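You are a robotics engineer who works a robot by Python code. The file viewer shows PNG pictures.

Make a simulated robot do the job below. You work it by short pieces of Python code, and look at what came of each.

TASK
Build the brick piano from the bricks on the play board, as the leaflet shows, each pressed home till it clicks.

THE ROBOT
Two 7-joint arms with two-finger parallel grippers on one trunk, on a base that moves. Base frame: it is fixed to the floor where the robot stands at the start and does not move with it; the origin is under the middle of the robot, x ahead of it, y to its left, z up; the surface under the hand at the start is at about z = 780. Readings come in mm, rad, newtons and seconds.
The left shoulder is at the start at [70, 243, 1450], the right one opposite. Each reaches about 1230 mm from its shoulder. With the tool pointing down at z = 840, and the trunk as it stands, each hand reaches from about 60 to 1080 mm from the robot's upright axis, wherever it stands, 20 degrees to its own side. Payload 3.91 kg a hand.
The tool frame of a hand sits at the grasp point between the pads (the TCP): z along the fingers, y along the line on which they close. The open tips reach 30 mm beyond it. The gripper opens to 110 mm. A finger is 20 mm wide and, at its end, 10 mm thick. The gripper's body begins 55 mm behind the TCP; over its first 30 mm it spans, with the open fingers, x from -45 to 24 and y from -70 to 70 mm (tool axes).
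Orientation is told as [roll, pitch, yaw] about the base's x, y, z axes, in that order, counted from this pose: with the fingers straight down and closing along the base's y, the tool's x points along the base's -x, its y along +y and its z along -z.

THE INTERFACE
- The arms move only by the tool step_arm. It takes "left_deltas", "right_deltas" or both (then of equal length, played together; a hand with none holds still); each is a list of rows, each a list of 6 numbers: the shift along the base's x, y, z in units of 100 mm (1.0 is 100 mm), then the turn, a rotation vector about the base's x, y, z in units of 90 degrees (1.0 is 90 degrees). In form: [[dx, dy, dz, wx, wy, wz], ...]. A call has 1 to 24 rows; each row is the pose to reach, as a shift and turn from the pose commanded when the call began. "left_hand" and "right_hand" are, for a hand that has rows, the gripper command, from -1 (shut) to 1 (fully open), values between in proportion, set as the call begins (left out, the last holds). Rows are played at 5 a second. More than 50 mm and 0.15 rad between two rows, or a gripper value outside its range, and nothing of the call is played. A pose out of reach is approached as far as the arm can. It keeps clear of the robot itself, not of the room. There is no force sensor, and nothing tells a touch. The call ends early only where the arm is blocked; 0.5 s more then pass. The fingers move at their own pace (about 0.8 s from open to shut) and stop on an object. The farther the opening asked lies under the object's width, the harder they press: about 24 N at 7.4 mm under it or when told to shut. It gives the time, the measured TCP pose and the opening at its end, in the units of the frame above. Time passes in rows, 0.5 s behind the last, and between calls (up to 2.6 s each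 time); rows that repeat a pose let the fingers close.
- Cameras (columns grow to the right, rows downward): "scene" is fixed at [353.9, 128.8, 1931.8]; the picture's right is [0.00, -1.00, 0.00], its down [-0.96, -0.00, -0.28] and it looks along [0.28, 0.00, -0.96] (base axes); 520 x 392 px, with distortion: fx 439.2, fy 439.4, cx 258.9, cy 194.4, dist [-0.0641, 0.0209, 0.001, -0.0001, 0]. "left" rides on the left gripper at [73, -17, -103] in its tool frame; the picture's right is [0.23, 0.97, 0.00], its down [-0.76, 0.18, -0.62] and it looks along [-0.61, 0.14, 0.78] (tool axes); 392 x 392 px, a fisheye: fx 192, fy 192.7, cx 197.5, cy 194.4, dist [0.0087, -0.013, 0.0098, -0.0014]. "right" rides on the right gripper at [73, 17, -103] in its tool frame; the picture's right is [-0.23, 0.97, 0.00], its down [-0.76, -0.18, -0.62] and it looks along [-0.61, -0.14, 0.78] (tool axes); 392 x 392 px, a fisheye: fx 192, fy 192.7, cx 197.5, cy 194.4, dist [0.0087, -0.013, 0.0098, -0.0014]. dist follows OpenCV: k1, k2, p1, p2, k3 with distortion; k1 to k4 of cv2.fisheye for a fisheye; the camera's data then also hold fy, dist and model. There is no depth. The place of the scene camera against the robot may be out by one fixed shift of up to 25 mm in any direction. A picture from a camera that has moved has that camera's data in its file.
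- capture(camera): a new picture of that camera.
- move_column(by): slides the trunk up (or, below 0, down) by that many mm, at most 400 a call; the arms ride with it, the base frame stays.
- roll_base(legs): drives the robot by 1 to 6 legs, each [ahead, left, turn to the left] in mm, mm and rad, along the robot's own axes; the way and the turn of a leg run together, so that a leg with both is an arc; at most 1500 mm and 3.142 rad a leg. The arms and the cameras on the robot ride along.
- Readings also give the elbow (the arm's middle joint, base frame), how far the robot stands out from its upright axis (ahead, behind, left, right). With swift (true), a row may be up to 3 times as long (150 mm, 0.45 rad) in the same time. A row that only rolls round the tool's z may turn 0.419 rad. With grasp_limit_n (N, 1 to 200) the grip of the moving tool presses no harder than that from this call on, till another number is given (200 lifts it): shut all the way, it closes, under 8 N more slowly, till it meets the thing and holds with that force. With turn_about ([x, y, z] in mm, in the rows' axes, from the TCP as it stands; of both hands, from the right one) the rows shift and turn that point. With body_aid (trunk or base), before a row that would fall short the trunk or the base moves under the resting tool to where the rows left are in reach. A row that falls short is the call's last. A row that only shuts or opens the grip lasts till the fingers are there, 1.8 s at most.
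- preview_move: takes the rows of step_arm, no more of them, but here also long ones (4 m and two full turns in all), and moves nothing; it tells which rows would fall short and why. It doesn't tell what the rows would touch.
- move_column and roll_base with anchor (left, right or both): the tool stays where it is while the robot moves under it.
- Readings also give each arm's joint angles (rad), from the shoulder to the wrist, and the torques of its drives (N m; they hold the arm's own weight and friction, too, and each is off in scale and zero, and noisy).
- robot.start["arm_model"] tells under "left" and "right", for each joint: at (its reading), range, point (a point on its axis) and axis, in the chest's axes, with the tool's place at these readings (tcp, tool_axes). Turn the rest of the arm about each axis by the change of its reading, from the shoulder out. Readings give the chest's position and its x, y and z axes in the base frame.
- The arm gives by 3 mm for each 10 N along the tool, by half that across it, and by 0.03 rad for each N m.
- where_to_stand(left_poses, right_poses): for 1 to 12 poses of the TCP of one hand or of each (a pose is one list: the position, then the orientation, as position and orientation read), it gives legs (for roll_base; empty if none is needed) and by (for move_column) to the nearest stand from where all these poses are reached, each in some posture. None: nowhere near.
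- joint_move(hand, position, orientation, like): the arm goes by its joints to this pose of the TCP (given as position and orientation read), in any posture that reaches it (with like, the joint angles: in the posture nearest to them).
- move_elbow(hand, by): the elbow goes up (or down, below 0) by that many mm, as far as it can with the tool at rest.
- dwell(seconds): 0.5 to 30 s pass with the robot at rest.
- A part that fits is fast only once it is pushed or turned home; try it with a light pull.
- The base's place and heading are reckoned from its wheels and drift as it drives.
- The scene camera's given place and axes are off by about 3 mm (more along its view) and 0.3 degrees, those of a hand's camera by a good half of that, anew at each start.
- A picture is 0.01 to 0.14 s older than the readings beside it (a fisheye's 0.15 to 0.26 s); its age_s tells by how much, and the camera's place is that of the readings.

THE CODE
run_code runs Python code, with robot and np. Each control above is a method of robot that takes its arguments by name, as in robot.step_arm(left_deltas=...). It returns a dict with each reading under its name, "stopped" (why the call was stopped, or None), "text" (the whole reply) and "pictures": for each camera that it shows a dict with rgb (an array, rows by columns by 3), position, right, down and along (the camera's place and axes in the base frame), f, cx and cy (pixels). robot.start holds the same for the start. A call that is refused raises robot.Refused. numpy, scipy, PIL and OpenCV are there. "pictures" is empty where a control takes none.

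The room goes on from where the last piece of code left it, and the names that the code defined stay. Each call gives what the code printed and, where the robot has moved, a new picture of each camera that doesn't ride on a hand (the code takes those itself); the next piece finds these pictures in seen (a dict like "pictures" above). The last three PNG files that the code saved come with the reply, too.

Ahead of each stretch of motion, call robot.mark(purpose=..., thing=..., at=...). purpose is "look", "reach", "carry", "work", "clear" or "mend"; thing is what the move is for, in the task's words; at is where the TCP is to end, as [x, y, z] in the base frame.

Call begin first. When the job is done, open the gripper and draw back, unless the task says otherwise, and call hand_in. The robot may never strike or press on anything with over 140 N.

Request:
begin()

```text
The code runs in /workdir/runs/start0.
clock: 0.0
left_position: [691.0, 310.0, 1028.2]
left_orientation: [-0.003, 0.002, 0.001]
left_grip_width: 110.1
left_joint angles: [0.635, 0.873, -0.808, 1.93, 1.038, -1.716, 0.792]
left_joint torques: [49.49, 22.27, 17.62, 7.0, 0.17, 0.19, -0.08]
left_elbow: [309.1, 640.0, 1168.0]
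right_position: [841.2, -280.0, 1000.9]
right_orientation: [-0.002, 0.002, 0.0]
right_grip_width: 110.1
right_joint angles: [0.543, 0.258, -0.22, 1.529, 0.367, -2.0, 0.222]
right_joint torques: [40.87, 11.49, 5.58, 10.97, -0.1, 0.4, -0.49]
right_elbow: [371.6, -369.7, 1018.1]
trunk travel left (down, up): [-895.0, 45.0]
robot x, y, heading: [-1.9, 1.8, 0.001]
stands out: [900.0, 270.0, 741.0, 451.0]
chest position: [12.9, 1.6, 1448.5]
chest axes: [[1.0, 0.0, -0.0089], [0.0, 1.0, -0.0015], [0.0089, 0.0015, 1.0]]
at 0 s; pictures: scene
```

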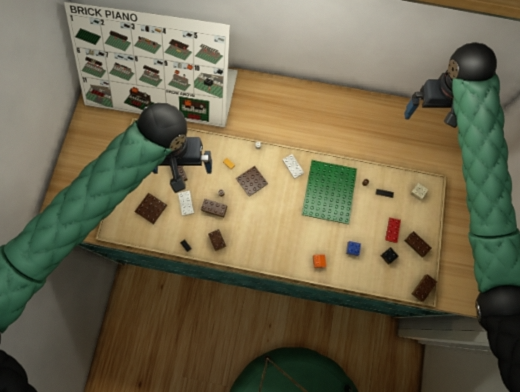

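```python
from PIL import Image
import cv2, json
print(robot.start.keys())
print({k:v for k,v in robot.start.items() if k not in('pictures','text')})
def save(p,name,s=1,crop=None):
    im=Image.fromarray(p['rgb'])
    if crop: im=im.crop(crop)
    if s!=1: im=im.resize((int(im.width*s),int(im.height*s)),Image.BICUBIC)
    im.save(name)
P0={}
for c in ['scene','left','right']:
    r=robot.capture(camera=c)
    p=r['pictures'][c]; P0[c]=p
    print({k:v for k,v in p.items() if k!='rgb'})
    save(p,c+'.png',3)
```

```text
dict_keys(['stopped', 'text', 'clock', 'left_position', 'left_orientation', 'left_grip_width', 'left_joint angles', 'left_joint torques', 'left_elbow', 'right_position', 'right_orientation', 'right_grip_width', 'right_joint angles', 'right_joint torques', 'right_elbow', 'trunk travel left (down, up)', 'robot x, y, heading', 'stands out', 'chest position', 'chest axes', 'pictures', 'arm_model'])
{'stopped': None, 'clock': 0.0, 'left_position': [691.0, 310.0, 1028.2], 'left_orientation': [-0.003, 0.002, 0.001], 'left_grip_width': 110.1, 'left_joint angles': [0.635, 0.873, -0.808, 1.93, 1.038, -1.716, 0.792], 'left_joint torques': [49.49, 22.27, 17.62, 7.0, 0.17, 0.19, -0.08], 'left_elbow': [309.1, 640.0, 1168.0], 'right_position': [841.2, -280.0, 1000.9], 'right_orientation': [-0.002, 0.002, 0.0], 'right_grip_width': 110.1, 'right_joint angles': [0.543, 0.258, -0.22, 1.529, 0.367, -2.0, 0.222], 'right_joint torques': [40.87, 11.49, 5.58, 10.97, -0.1, 0.4, -0.49], 'right_elbow': [371.6, -369.7, 1018.1], 'trunk travel left (down, up)': [-895.0, 45.0], 'robot x, y, heading': [-1.9, 1.8, 0.001], 'stands out': [900.0, 270.0, 741.0, 451.0], 'chest position': [12.9, 1.6, 1448.5], 'chest axes': [[1.0, 0.0, -0.0089], [0.0, 1.0, -0.0015], [0.0089, 0.0015, 1.0]], 'arm_model':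 {'left': {'at': [0.63582, 0.87284, -0.80809, 1.93103, 1.03882, -1.71548, 0.79273], 'range': [[-1.15192, 2.96706], [-0.40143, 2.56563], [-2.56563, 2.56563], [0.03491, 2.51327], [-2.86234, 2.86234], [-2.00713, 2.00713], [-3.00197, 3.00197]], 'point': [[57.0, 153.6, 1.5], [57.0, 240.3, 1.6], [119.7, 364.7, -81.5], [298.8, 637.8, -276.6], [434.4, 545.7, -270.1], [669.3, 306.3, -217.7], [670.2, 306.5, -272.7]], 'axis': [[0.0, -1.0, -0.0015], [0.7992, -0.0009, 0.601], [-0.3863, -0.7669, 0.5125], [-0.2596, -0.4427, -0.8582], [-0.6921, 0.7051, -0.1543], [-0.7121, -0.702, -0.0135], [-0.0168, -0.0021, 0.9999]], 'slides': [False, False, False, False, False, False, False], 'tcp': [672.5, 306.7, -407.7], 'tool_axes': [[-0.9999, 0.0, -0.0168], [-0.0001, 1.0, 0.0021], [0.0168, 0.0021, -0.9999]]}, 'right': {'at': [0.5435, 0.25744, -0.22026, 1.52978, 0.366, -1.99927, 0.22253], 'range': [[-1.15192, 2.96706], [-0.40143, 2.56563], [-2.56563, 2.56563], [0.03491, 2.51327], [-2.86234, 2.86234], [-2.00713, 2.00713], [-3.00197, 3.00197]], 'point': [[57.0, -158.1, 1.0], [57.0, -244.7, 0.9], [139.4, -285.8, -132.7], [363.4, -374.0, -427.2], [521.5, -351.7, -389.6], [820.2, -283.9, -243.4], [821.1, -283.8, -298.4]], 'axis': [[0.0, -1.0, -0.0015], [-0.8512, 0.0008, -0.5248], [0.5075, -0.2534, -0.8235], [0.0555, -0.9442, 0.3247], [0.88, 0.1999, 0.4309], [0.2207, -0.9753, 0.002], [0.0169, 0.0018, -0.9999]], 'slides': [False, False, False, False, False, False, False], 'tcp': [823.4, -283.5, -433.3], 'tool_axes': [[-0.9999, 0.0, -0.0169], [0.0, 1.0, 0.0018], [0.0169, 0.0018, -0.9999]]}}}
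{'position': array([ 353.9,  128.8, 1931.8]), 'right': array([ 0.0041, -1.    ,  0.    ]), 'down': array([-0.9585, -0.004 , -0.2849]), 'along': array([ 0.2849,  0.0012, -0.9586]), 'f': 439.2, 'cx': 258.9, 'cy': 194.4, 'fy': 439.4, 'dist': array([-0.0641,  0.0209,  0.001 , -0.0001,  0.    ]), 'model': 'radial', 'age_s': 0.068}
{'position': array([ 618.4,  294.1, 1130.5]), 'right': array([-2.256e-01,  9.742e-01, -5.000e-04]), 'down': array([0.7619, 0.1768, 0.6231]), 'along': array([ 0.6071,  0.1403, -0.7821]), 'f': 192.0, 'cx': 197.5, 'cy': 194.4, 'fy': 192.7, 'dist': array([ 0.0087, -0.013 ,  0.0098, -0.0014]), 'model': 'fisheye', 'age_s': 0.191}
{'position': array([ 769.1, -264.1, 1105.5]), 'right': array([ 0.2261,  0.9741, -0.0026]), 'down': array([ 0.7621, -0.1752,  0.6233]), 'along': array([ 0.6068, -0.143 , -0.7819]), 'f': 192.0, 'cx': 197.5, 'cy': 194.4, 'fy': 192.7, 'dist': array([ 0.0087, -0.013 ,  0.0098, -0.0014]), 'model': 'fisheye', 'age_s': 0.198}
at 0 s; pictures: scene.png, left.png, right.png
```

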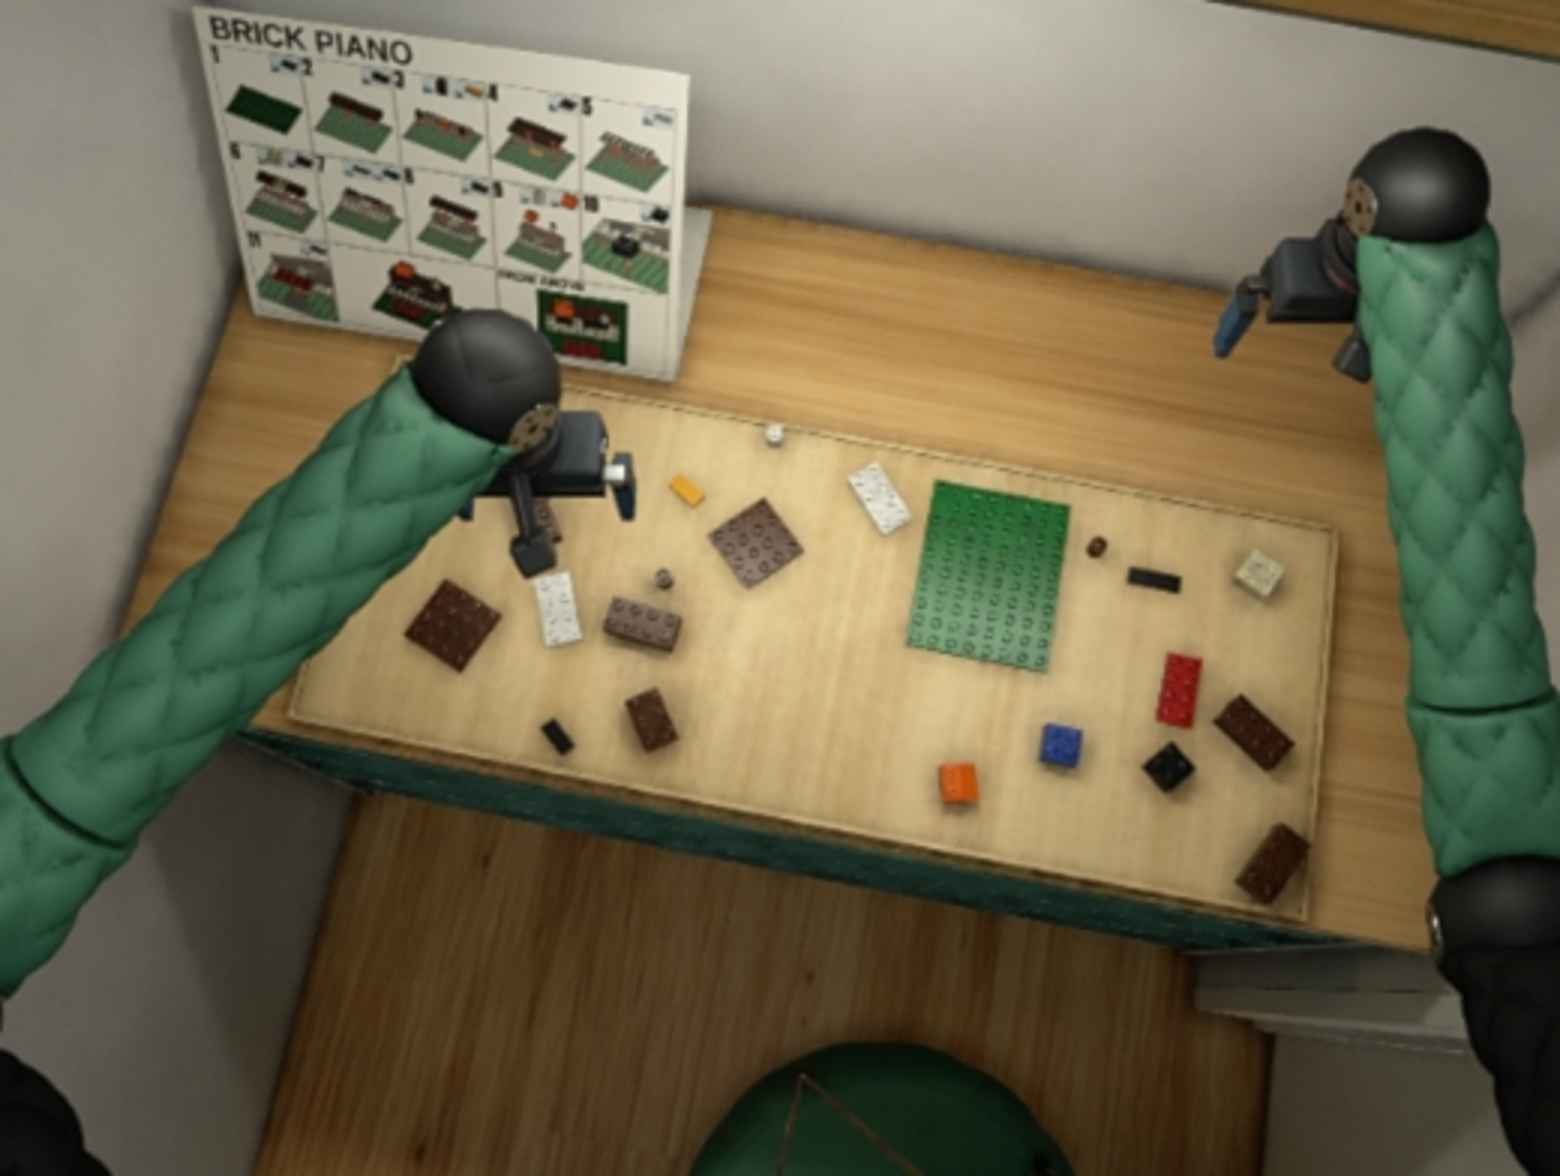

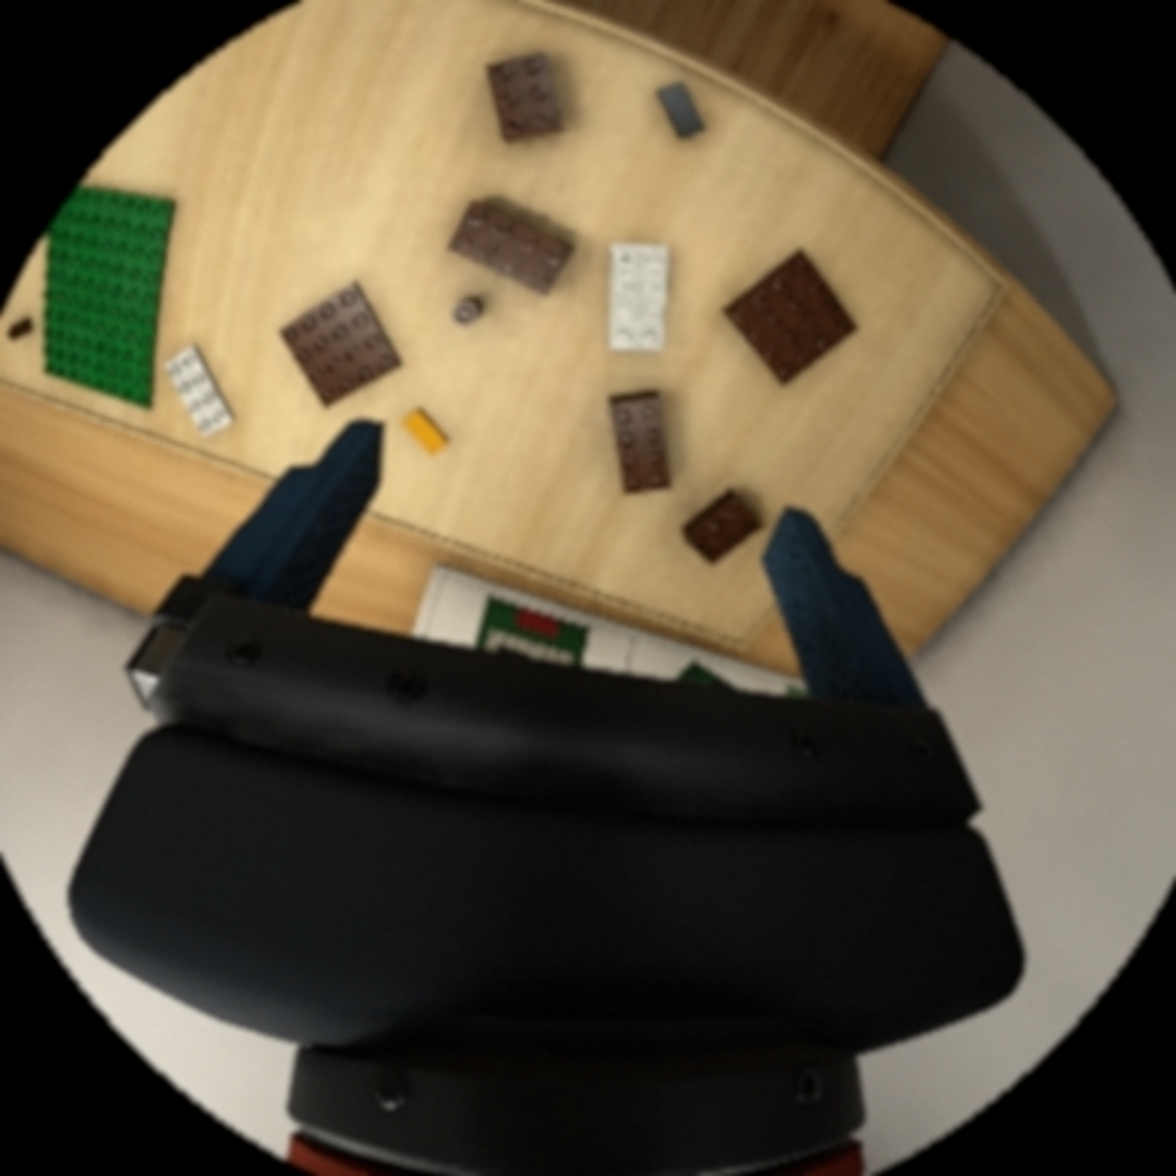

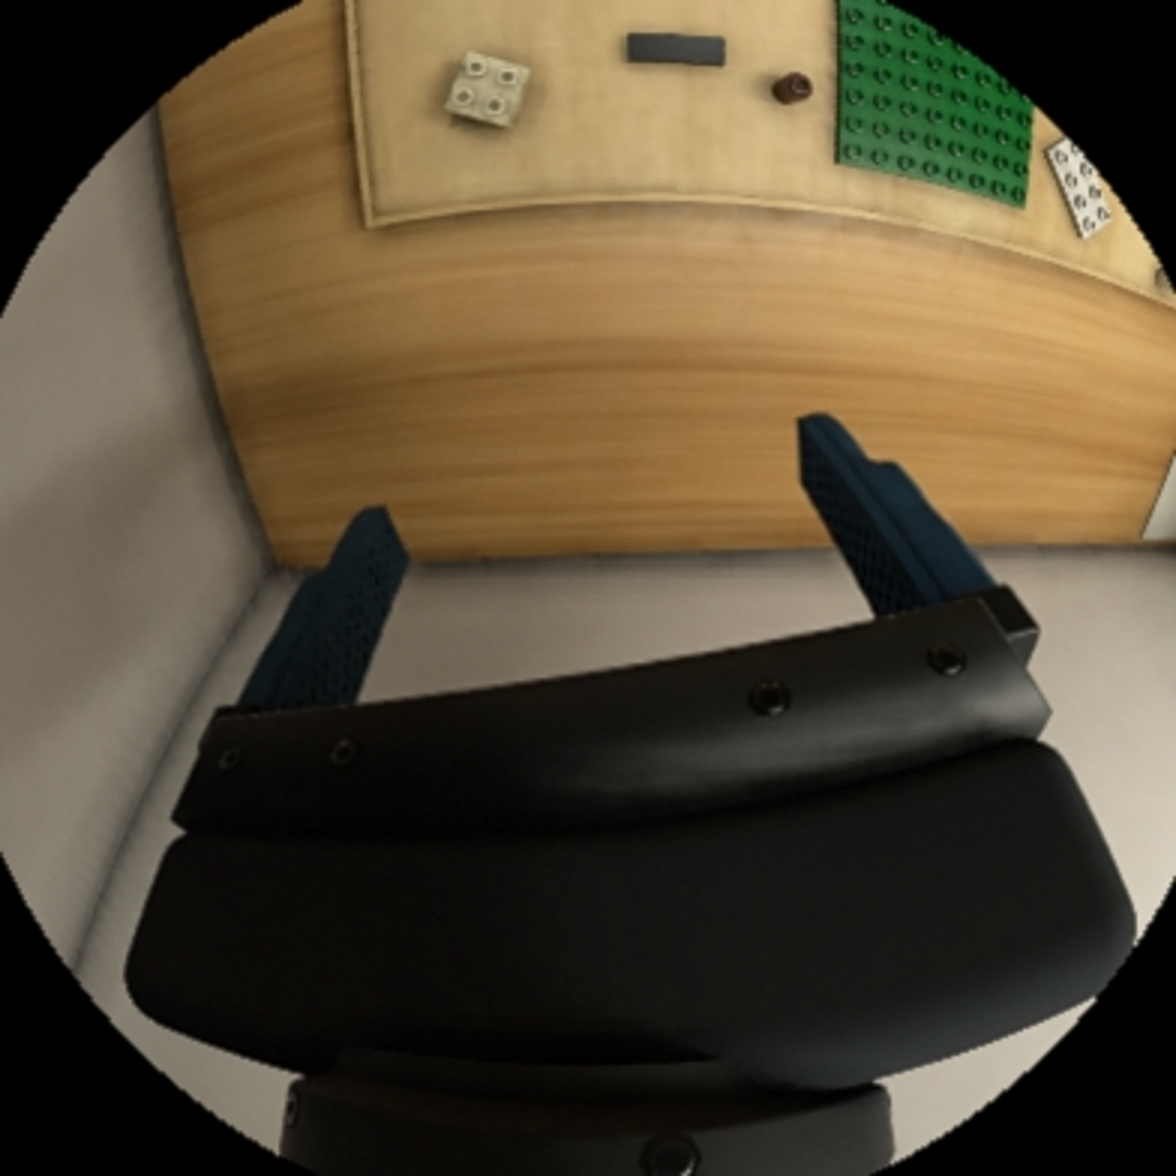

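```python
src = r'''
import numpy as np, cv2
from PIL import Image, ImageDraw
from scipy.spatial.transform import Rotation as Rot
def camR(p): return np.array([p['right'],p['down'],p['along']],float)
def proj(p,X):
    X=np.asarray(X,float); sh=X.shape[:-1]
    c=(X.reshape(-1,3)-p['position'])@camR(p).T
    d=p['dist']
    if p['model']=='fisheye':
        r=np.hypot(c[:,0],c[:,1])+1e-12; th=np.arctan2(r,c[:,2])
        td=th*(1+d[0]*th**2+d[1]*th**4+d[2]*th**6+d[3]*th**8)
        x=c[:,0]/r*td;y=c[:,1]/r*td
    else:
        a=c[:,0]/c[:,2];b=c[:,1]/c[:,2];r2=a*a+b*b
        k=1+d[0]*r2+d[1]*r2**2+d[4]*r2**3
        x=a*k+2*d[2]*a*b+d[3]*(r2+2*a*a);y=b*k+d[2]*(r2+2*b*b)+2*d[3]*a*b
    return np.stack([p['f']*x+p['cx'],p['fy']*y+p['cy']],-1).reshape(sh+(2,))
def ray(p,uv):
    uv=np.asarray(uv,float); sh=uv.shape[:-1]; uv=uv.reshape(-1,2)
    x=(uv[:,0]-p['cx'])/p['f'];y=(uv[:,1]-p['cy'])/p['fy'];d=p['dist']
    if p['model']=='fisheye':
        td=np.hypot(x,y)+1e-12;th=td.copy()
        for i in range(20): th=td/(1+d[0]*th**2+d[1]*th**4+d[2]*th**6+d[3]*th**8)
        c=np.stack([x/td*np.sin(th),y/td*np.sin(th),np.cos(th)],-1)
    else:
        a=x.copy();b=y.copy()
        for i in range(20):
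            r2=a*a+b*b;k=1+d[0]*r2+d[1]*r2**2+d[4]*r2**3
            a,b=(x-(2*d[2]*a*b+d[3]*(r2+2*a*a)))/k,(y-(d[2]*(r2+2*b*b)+2*d[3]*a*b))/k
        c=np.stack([a,b,np.ones_like(a)],-1); c/=np.linalg.norm(c,axis=1)[:,None]
    return (c@np.linalg.inv(camR(p)).T).reshape(sh+(3,))
def onz(p,uv,z):
    r=ray(p,uv); t=(z-p['position'][2])/r[...,2]
    return p['position']+r*t[...,None]
def tri(obs):
    A=np.zeros((3,3));b=np.zeros(3)
    for p,uv in obs:
        r=ray(p,uv);M=np.eye(3)-np.outer(r,r);A+=M;b+=M@p['position']
    X=np.linalg.solve(A,b)
    return X,[np.round(proj(p,X)-np.array(uv),1).tolist() for p,uv in obs]
def planeview(p,O,U,V,W,H,s,interp=cv2.INTER_CUBIC):
    # O top-left, U right, V down, size mm, s px/mm
    i=(np.arange(int(W*s))+.5)/s;j=(np.arange(int(H*s))+.5)/s
    X=np.asarray(O,float)+i[None,:,None]*np.asarray(U,float)+j[:,None,None]*np.asarray(V,float)
    uv=proj(p,X).astype(np.float32)
    return cv2.remap(p['rgb'],uv[...,0],uv[...,1],interp)
def topview(p,x0,x1,y0,y1,z,s,grid=50,gamma=1):
    im=planeview(p,[x1,y1,z],[0,-1,0],[-1,0,0],y1-y0,x1-x0,s)
    if gamma!=1: im=(255*(im/255.)**gamma).astype(np.uint8)
    im=Image.fromarray(im)
    if grid:
        d=ImageDraw.Draw(im)
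        for x in np.arange(np.ceil(x0/grid)*grid,x1,grid):
            d.text((2,(x1-x)*s),str(int(x)),fill=(0,255,255))
            for y in np.arange(np.ceil(y0/grid)*grid,y1,grid):
                u,v=(y1-y)*s,(x1-x)*s
                d.line([u-3,v,u+3,v],fill=(0,255,255));d.line([u,v-3,u,v+3],fill=(0,255,255))
        for y in np.arange(np.ceil(y0/grid)*grid,y1,grid): d.text(((y1-y)*s,2),str(int(y)),fill=(0,255,255))
    return im
'''
open('lib.py','w').write(src); exec(src)
S=P0['scene'];L=P0['left'];Rr=P0['right']
# triangulate few points
def q(u,v): return ((u+.5)/3-.5,(v+.5)/3-.5)
print('yellow',tri([(S,q(687,490)),(L,q(426,431))]))
print('white',tri([(S,q(880,498)),(L,q(199,391)),(Rr,q(1082,187))]))
print('black13',tri([(S,q(1154,579)),(Rr,q(676,48))]))
print('black12',tri([(S,q(557,736)),(L,q(681,110))]))
print('green corner',tri([(S,q(936,481)),(L,q(152,407)),(Rr,q(1025,207))]))
print('leaflet corner',tri([(S,q(674,380)),(L,q(433,568))]))
for n,uv in dict(bl=(253,316),br=(674,380)).items(): print(n,onz(S,q(*uv),780))
topview(S,380,1000,-450,700,785,1.3).save('a.png')
save(S,'b.png',8,(55,0,245,135))
```

```text
yellow (array([790.76794184, 216.11297509, 773.38379514]), [[-0.2, -0.3], [-0.2, -0.4]])
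white (array([775.75242626,  40.7202213 , 791.74681674]), [[-1.6, 0.1], [-1.5, 0.1], [-1.1, 0.1]])
black13 (array([ 698.27063265, -209.07280605,  797.52507418]), [[-0.3, -0.3], [-0.7, -0.4]])
black12 (array([555.66078671, 326.903165  , 778.97651009]), [[-0.8, 0.0], [-1.2, -0.2]])
green corner (array([793.1568268 , -10.42381709, 790.33152571]), [[-2.0, 0.1], [-1.7, 0.1], [-1.5, 0.2]])
leaflet corner (array([898.71225745, 231.05174211, 784.27602506]), [[-0.3, -0.3], [-0.4, -0.4]])
bl [969.57067762 647.58871278 780.        ]
br [899.92749767 230.40646281 780.        ]
at 0 s; pictures: a.png, b.png
```

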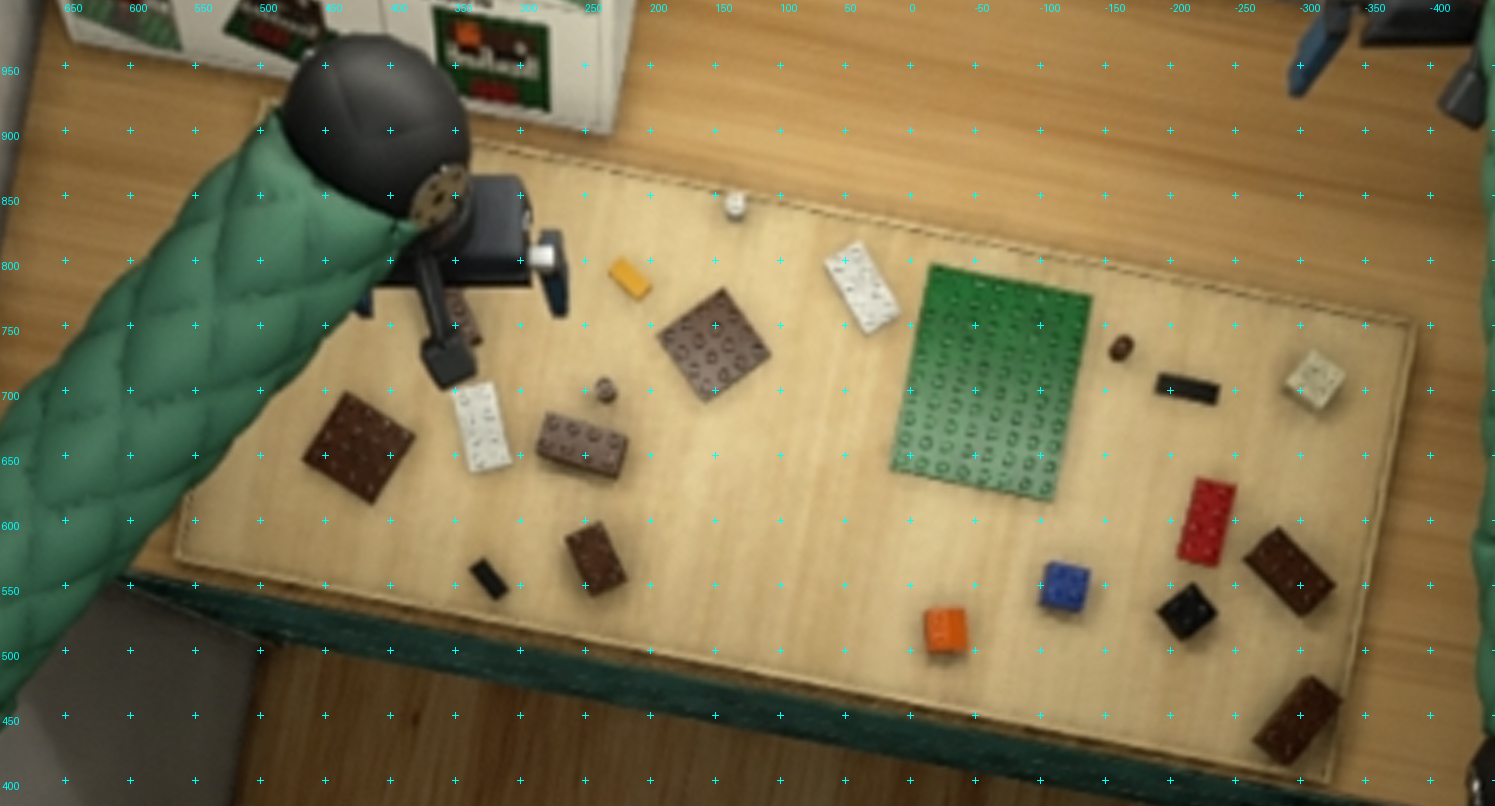

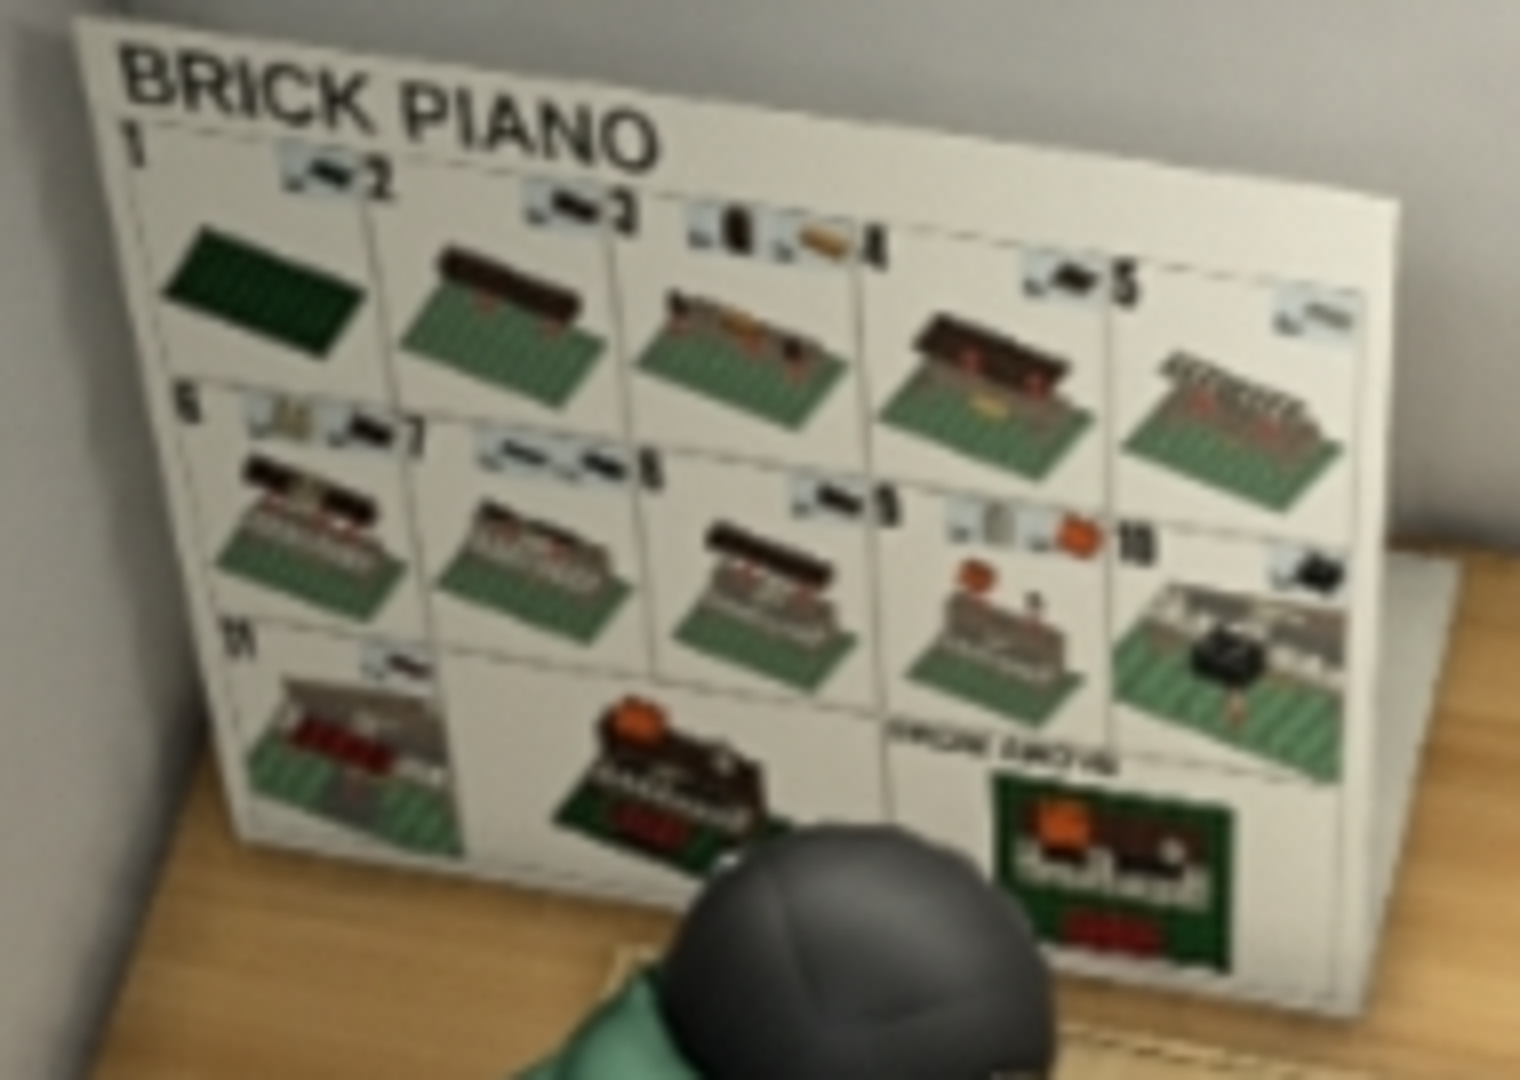

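```python
from scipy.optimize import least_squares
def q8(u,v): return (55+(u+.5)/8-.5,(v+.5)/8-.5)
uv=np.array([q8(75,17),q8(1400,203),q8(1362,1020),q8(243,845)])
def corners(a):
    x,y,yaw,lean,W,H=a
    U=np.array([np.sin(yaw),-np.cos(yaw),0]) # to the right
    F=np.array([np.cos(yaw),np.sin(yaw),0])
    Up=F*np.sin(lean)+np.array([0,0,np.cos(lean)])
    BL=np.array([x,y,780.])
    return np.array([BL+Up*H,BL+Up*H+U*W,BL+U*W,BL]),U,Up
r=least_squares(lambda a:(proj(S,corners(a)[0])-uv).ravel(),[969,648,-.17,.3,420,300])
print(r.x,r.fun)
LC,LU,LUp=corners(r.x);LW,LH=r.x[4:]
LN=np.cross(LU,LUp);print(LC,LN)
Image.fromarray(planeview(S,LC[0],LU,-LUp,LW,LH,3.5)).save('a.png')
```

```text
[ 9.69651602e+02  6.44807801e+02 -1.73035140e-01  5.22421229e-01
  4.22442788e+02  3.02419274e+02] [ 0.01460126  0.171023   -0.08411901 -0.17781948  0.09419636  0.22681851
 -0.00942701 -0.21807872]
[[1118.29928541  618.82670768 1042.08064848]
 [1045.56606338  202.69236979 1042.08064848]
 [ 896.91838024  228.67346281  780.        ]
 [ 969.65160226  644.8078007   780.        ]] [-0.85367221  0.14920742  0.49897987]
at 0 s; pictures: a.png
```

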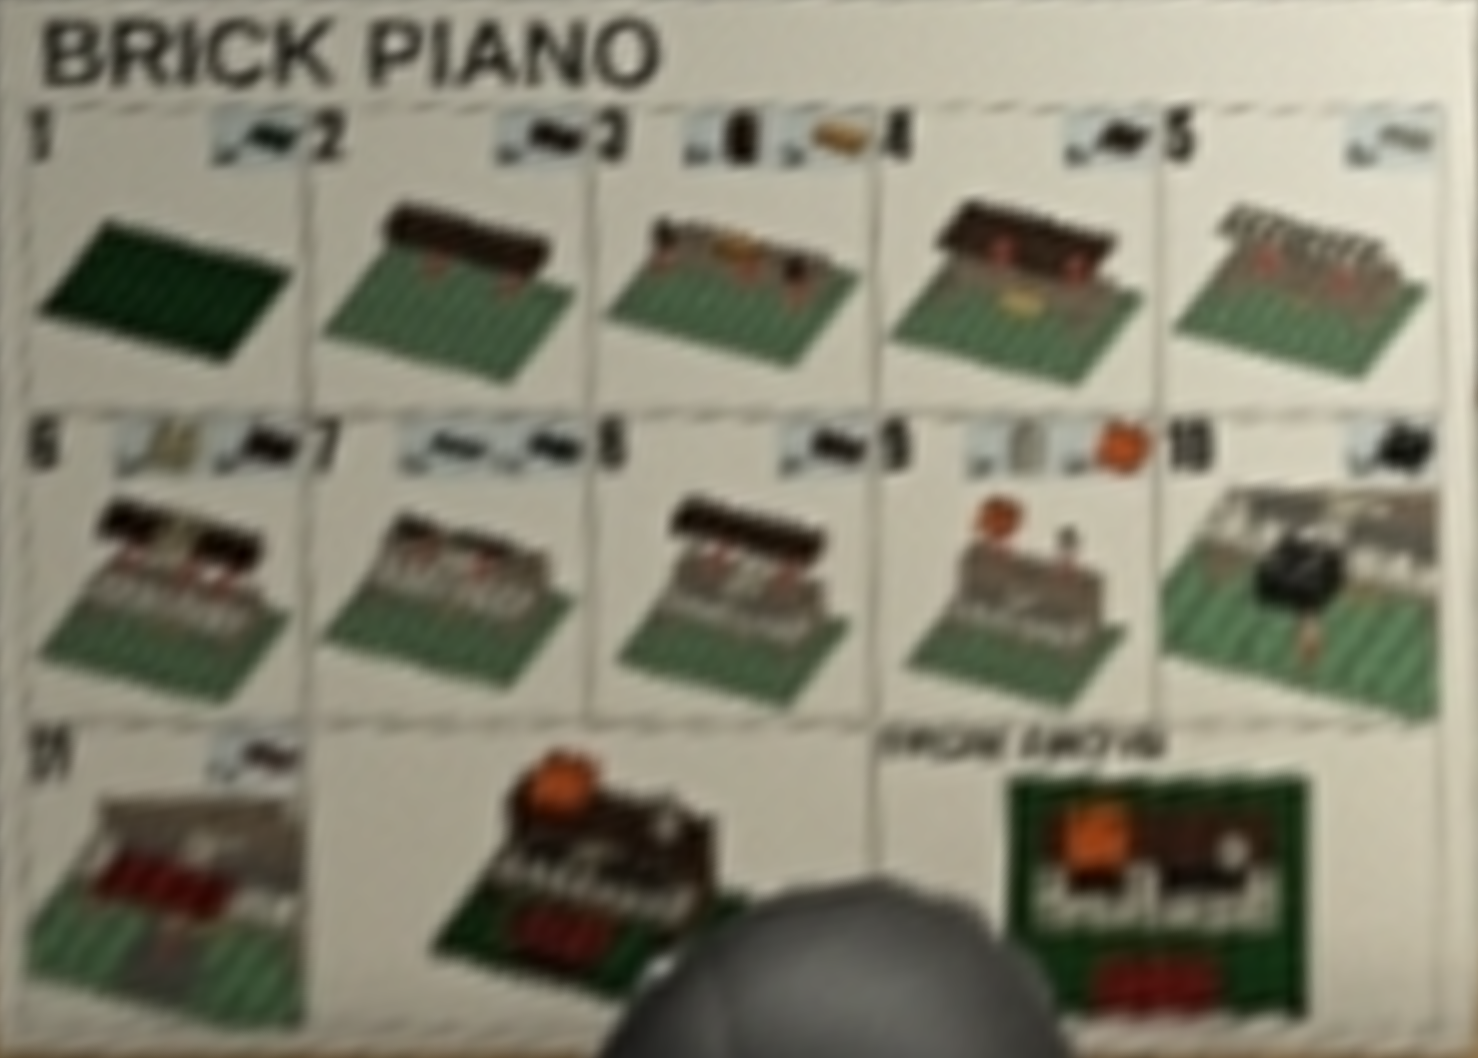

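```python
print('left wall',onz(S,np.array([q(245,285),q(125,630)]),775),onz(L,np.array([q(1115,400),q(920,650)]),775))
print('right wall',onz(Rr,np.array([q(165,110),q(210,380),q(275,565),q(700,555),q(1140,542)]),775))
print('floor',onz(S,np.array([q(360,800),q(262,1170),q(1272,1040),q(1268,1170)]),0))
src2=r'''
R0=np.diag([-1.,1,-1])
def ori2R(o): return Rot.from_euler('xyz',o).as_matrix()@R0
def R2ori(R): return Rot.from_matrix(R@R0.T).as_euler('xyz')
def Rdown(yaw_deg): return ori2R([0,0,np.radians(yaw_deg)])
'''
exec(src2); open('lib.py','a').write(src2)
st=robot.start
Rl=ori2R([0,np.radians(-60),np.radians(-10)])
print(Rl)
def lookpose(u,v,d,R):
    # camera foot at leaflet coords (u right, v up), fingertips d from plane
    cam_off=R@np.array([73,-17,-103.])
    tipd=(R@np.array([0,0,30.])-cam_off)@(-LN)
    C=LC[3]+LU*u+LUp*v+LN*(d+tipd)
    return C-cam_off,C
for u in (130,310):
    T,C=lookpose(u,120,35,Rl);print(T,C)
    rv=Rot.from_matrix(Rl@ori2R(st['left_orientation']).T).as_rotvec()/(np.pi/2)
    r=robot.preview_move(left_deltas=[list((T-st['left_position'])/100)+list(rv)])
    print(r['text'])
```

```text
left wall [[1006.81788246  662.4199746   775.        ]
 [ 651.60594705  730.5491885   775.        ]] [[600.84958423 743.30266476 775.        ]
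 [902.12111311 691.15380299 775.        ]]
right wall [[ 611.67379415 -494.37435944  775.        ]
 [ 796.07326983 -537.42178855  775.        ]
 [ 949.76857621 -567.12045627  775.        ]
 [1016.69170703 -244.48237223  775.        ]
 [1094.5811915   212.45357135  775.        ]]
floor [[ 595.15268977  743.47119744    0.        ]
 [  85.81627252  836.76476308    0.        ]
 [ 263.05403492 -566.78349464    0.        ]
 [  92.03157043 -546.15914822    0.        ]]
[[-4.92403877e-01  1.73648178e-01  8.52868532e-01]
 [ 8.68240888e-02  9.84807753e-01 -1.50383733e-01]
 [-8.66025404e-01  1.38777878e-17 -5.00000000e-01]]
[989.48654996 526.43680225 979.59588522] [862.74358916 531.52275345 967.87603074]
every row is in reach
[958.4954185  349.12478977 979.59588522] [831.7524577  354.21074097 967.87603074]
every row is in reach
at 0 s; pictures: scene
```

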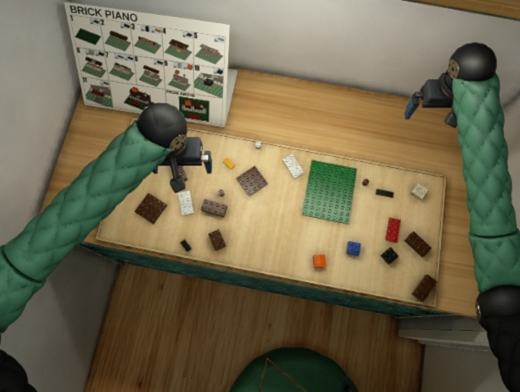

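```python
src3=r'''
from scipy.spatial.transform import Slerp
STATE={}
CMD={}
LOG=[]
def upd(r):
    for k,v in r.items():
        if k not in('pictures','text'): STATE[k]=v
def pos(h): return np.array(STATE[h+'_position'],float)
def rot(h): return ori2R(STATE[h+'_orientation'])
def yawof(R): return np.degrees(R2ori(R)[2])
def gcmd(w): return float(np.clip(w/55.-1,-1,1))
def path(p0,R0_,wps,step=40.,astep=0.13,ease=True,blend=0):
    # polyline through wps [(pos,R)], corners blended, resampled
    P=[np.array(p0,float)]+[np.array(w[0],float) for w in wps]
    Rs=[R0_]
    for w in wps: Rs.append(Rs[-1] if w[1] is None else w[1])
    n=len(P)-1
    t=np.linspace(0,n,200*n+1)
    X=np.stack([np.interp(t,np.arange(n+1),np.array(P)[:,k]) for k in range(3)],1)
    Q=Slerp(np.arange(n+1),Rot.from_matrix(np.array(Rs)))(t)
    if blend:
        for k in range(1,n):
            l0=np.linalg.norm(P[k]-P[k-1]);l1=np.linalg.norm(P[k+1]-P[k])
            if min(l0,l1)<1e-3: continue
            b=min(blend,.45*l0,.45*l1)
            a0,a1=b/l0,b/l1
            A=P[k]+(P[k-1]-P[k])*a0;B=P[k]+(P[k+1]-P[k])*a1
            m=(t>=k-a0)&(t<=k+a1)
            s=np.where(t[m]<k,.5*(t[m]-k+a0)/a0,.5+.5*(t[m]-k)/a1)[:,None]
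            X[m]=(1-s)**2*A+2*s*(1-s)*P[k]+s*s*B
    dq=(Q[1:]*Q[:-1].inv()).magnitude()
    c=np.r_[0,np.cumsum(np.maximum(np.linalg.norm(np.diff(X,axis=0),axis=1)/step,dq/astep)+1e-9)]
    T=c[-1]
    if ease and T>2:
        N=int(np.ceil(T+1.0)); w=np.ones(N); w[0]=.55; w[-1]=.45
    else:
        N=max(1,int(np.ceil(T))); w=np.ones(N)
    s=np.cumsum(w)/w.sum()*T
    ti=np.clip(np.interp(s,c,t),0,n)
    Xi=np.stack([np.interp(ti,t,X[:,k]) for k in range(3)],1)
    Qi=Slerp(t,Q)(ti).as_matrix()
    return list(zip(Xi,Qi))
def play(h,poses,grip=None,verbose=True,**kw):
    r=None
    while poses:
        nrow=len(poses) if len(poses)<=24 else int(np.ceil(len(poses)/np.ceil(len(poses)/24)))
        ch,poses=poses[:nrow],poses[nrow:]
        p0,Rc=CMD[h]
        rows=[[float(v) for v in np.r_[(p-p0)/100,Rot.from_matrix(R@Rc.T).as_rotvec()/(np.pi/2)]] for p,R in ch]
        a={h+'_deltas':rows}
        if grip is not None: a[h+'_hand']=gcmd(grip)
        r=robot.step_arm(**a,**kw); upd(r)
        CMD[h]=(ch[-1][0].copy(),ch[-1][1].copy())
        LOG.append((h,CMD[h],dict(STATE)))
        if r['stopped']:
            print('STOPPED',r['stopped']); print(r['text']); CMD[h]=(pos(h),rot(h)); break
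    if verbose: rep(h)
    return r
def rep(h):
    e=Rot.from_matrix(rot(h)@CMD[h][1].T).as_rotvec()
    print(h,'t',STATE['clock'],'pos',pos(h),'err',np.round(pos(h)-CMD[h][0],1),'rerr',np.round(e,3),'yaw %.1f'%yawof(rot(h)),'grip',STATE[h+'_grip_width'],'elbow',STATE[h+'_elbow'])
def move(h,wps,grip=None,step=40.,astep=0.13,blend=30,hold=0,ease=True,verbose=True,**kw):
    ps=path(*CMD[h],wps,step,astep,ease,blend)
    ps+= [ps[-1]]*hold
    return play(h,ps,grip,verbose,**kw)
PICS=[]
def cap(c):
    r=robot.capture(camera=c); upd(r); p=r['pictures'][c]
    p['state']=dict(STATE); p['cam']=c; PICS.append(p); p['id']=len(PICS)-1
    return p
'''
exec(src3); open('lib.py','a').write(src3)
np.set_printoptions(precision=2,suppress=True,linewidth=150)
upd(robot.start)
for h in('left','right'): CMD[h]=(pos(h),rot(h))
for c in P0: P0[c]['state']=dict(STATE);P0[c]['cam']=c
T,C=lookpose(305,115,35,Rl)
robot.mark(purpose='look',thing='leaflet',at=[float(v) for v in T])
r=move('left',[(T,Rl)])
print(r['text'])
A1=cap('left');save(A1,'a.png',3)
Image.fromarray(planeview(A1,LC[0],LU,-LUp,LW,LH,3.5)).save('b.png')
```

```text
left t 3.3 pos [956.6 353.6 976.9] err [-0.3 -0.9  1.6] rerr [0. 0. 0.] yaw -10.1 grip 110.1 elbow [323.8, 576.6, 1105.7]
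clock: 3.3
left_position: [956.6, 353.6, 976.9]
left_orientation: [0.003, -1.045, -0.177]
left_grip_width: 110.1
left_joint angles: [0.567, 0.705, -0.709, 1.489, 0.408, -0.585, 0.532]
left_joint torques: [57.27, 22.58, 16.63, 10.76, -0.01, 0.79, -0.18]
left_elbow: [323.8, 576.6, 1105.7]
right_position: [840.8, -280.2, 1001.2]
right_orientation: [-0.002, 0.002, 0.0]
right_grip_width: 110.1
right_joint angles: [0.543, 0.258, -0.22, 1.532, 0.367, -2.002, 0.223]
right_joint torques: [41.09, 11.62, 5.1, 11.88, 0.05, 0.38, -0.49]
right_elbow: [371.0, -375.2, 1019.7]
left joints allow a turn about the tool's z of: [5.411, -3.316]
trunk travel left (down, up): [-895.0, 45.0]
robot x, y, heading: [-1.9, 1.8, 0.001]
stands out: [998.0, 270.0, 675.0, 451.0]
chest position: [13.9, 2.6, 1449.6]
chest axes: [[1.0, -0.0001, -0.0094], [0.0, 1.0, -0.0014], [0.0094, 0.0014, 1.0]]
at 3 s; pictures: scene, a.png, b.png
```

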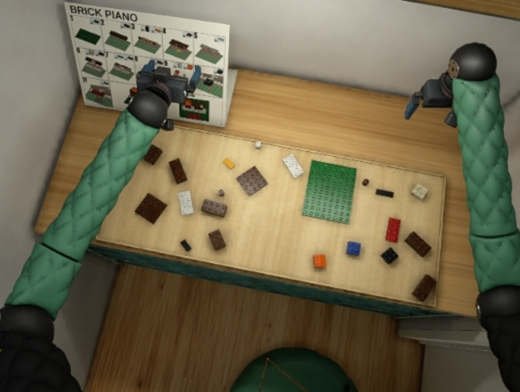

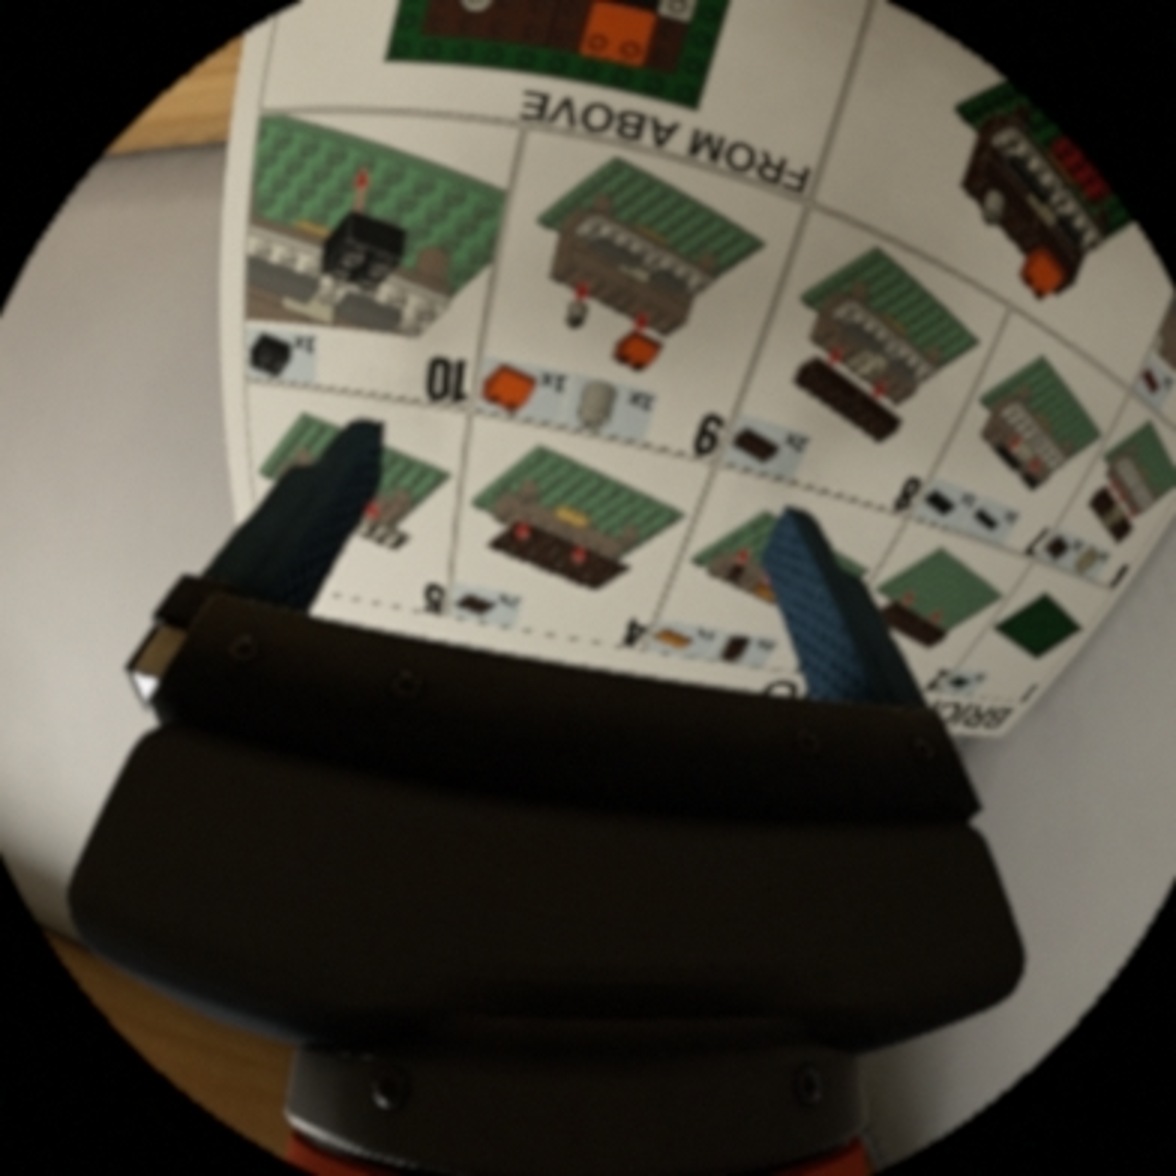

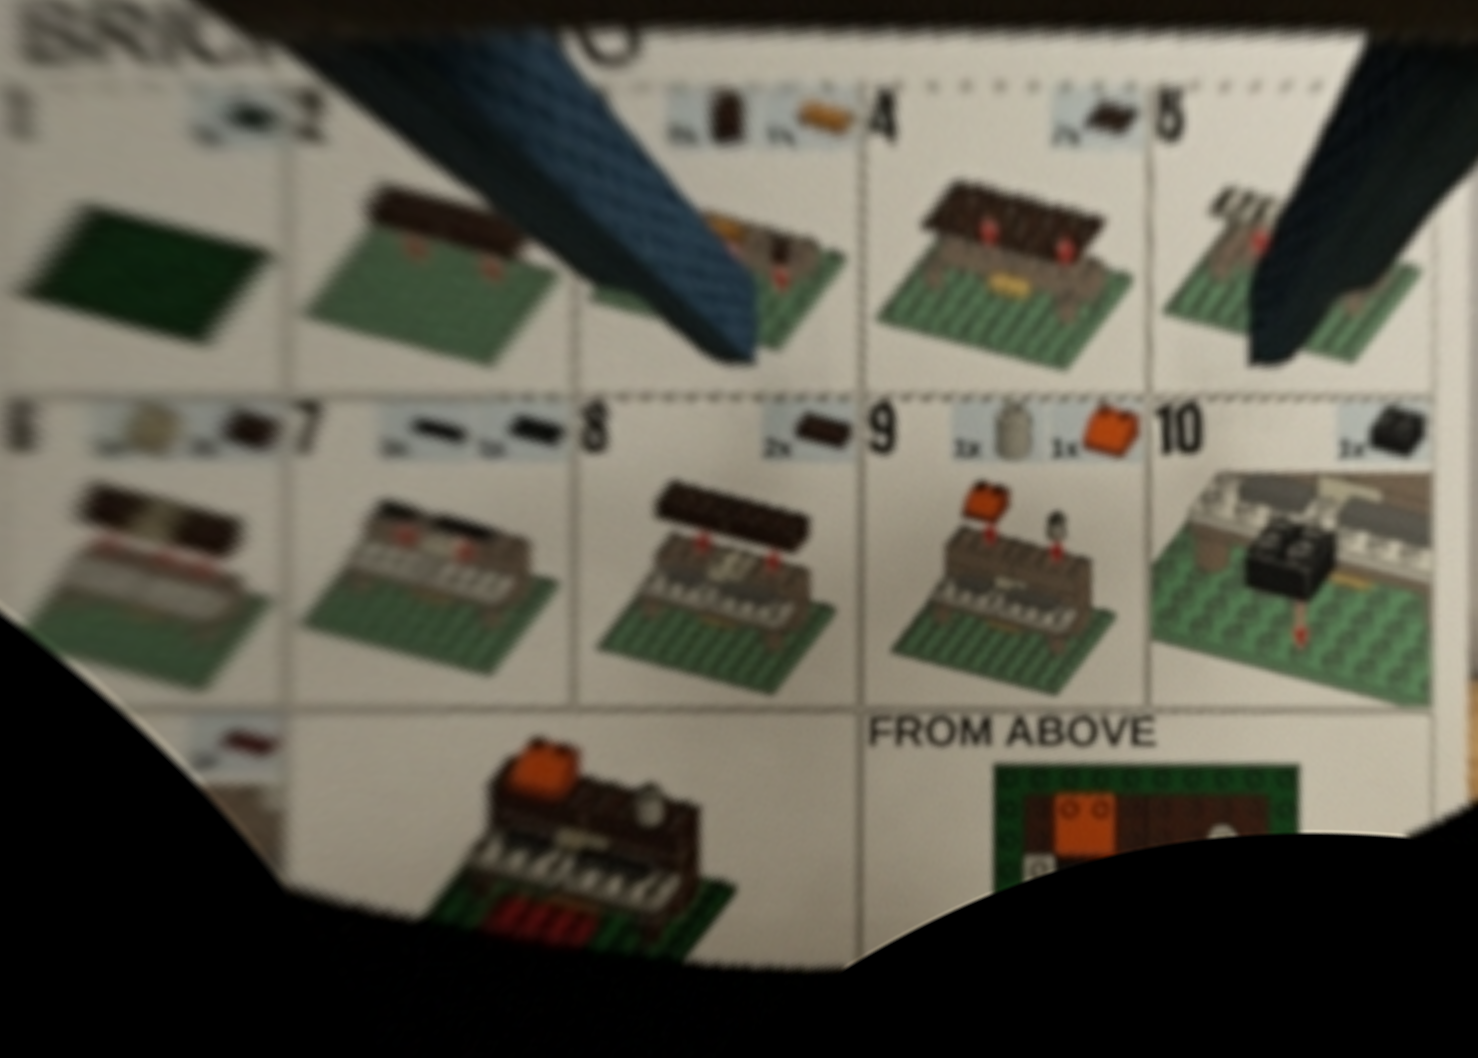

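```python
def leaf(p,u0,u1,v0,v1,s=10,gamma=.7):
    im=planeview(p,LC[3]+LU*u0+LUp*v1,LU,-LUp,u1-u0,v1-v0,s)
    return Image.fromarray((255*(im/255.)**gamma).astype(np.uint8))
leaf(A1,240,415,95,280,7).save('a.png')
T,C=lookpose(275,50,30,Rl)
robot.mark(purpose='look',thing='leaflet',at=[float(v) for v in T])
r=move('left',[(T,Rl)])
A2=cap('left')
leaf(A2,110,400,0,110,5.2).save('b.png')
```

```text
left t 4.1 pos [931.9 386.8 917.7] err [-2.5 -2.1  1.3] rerr [0. 0. 0.] yaw -10.1 grip 110.1 elbow [297.4, 583.2, 1093.0]
at 4 s; pictures: scene, a.png, b.png
```

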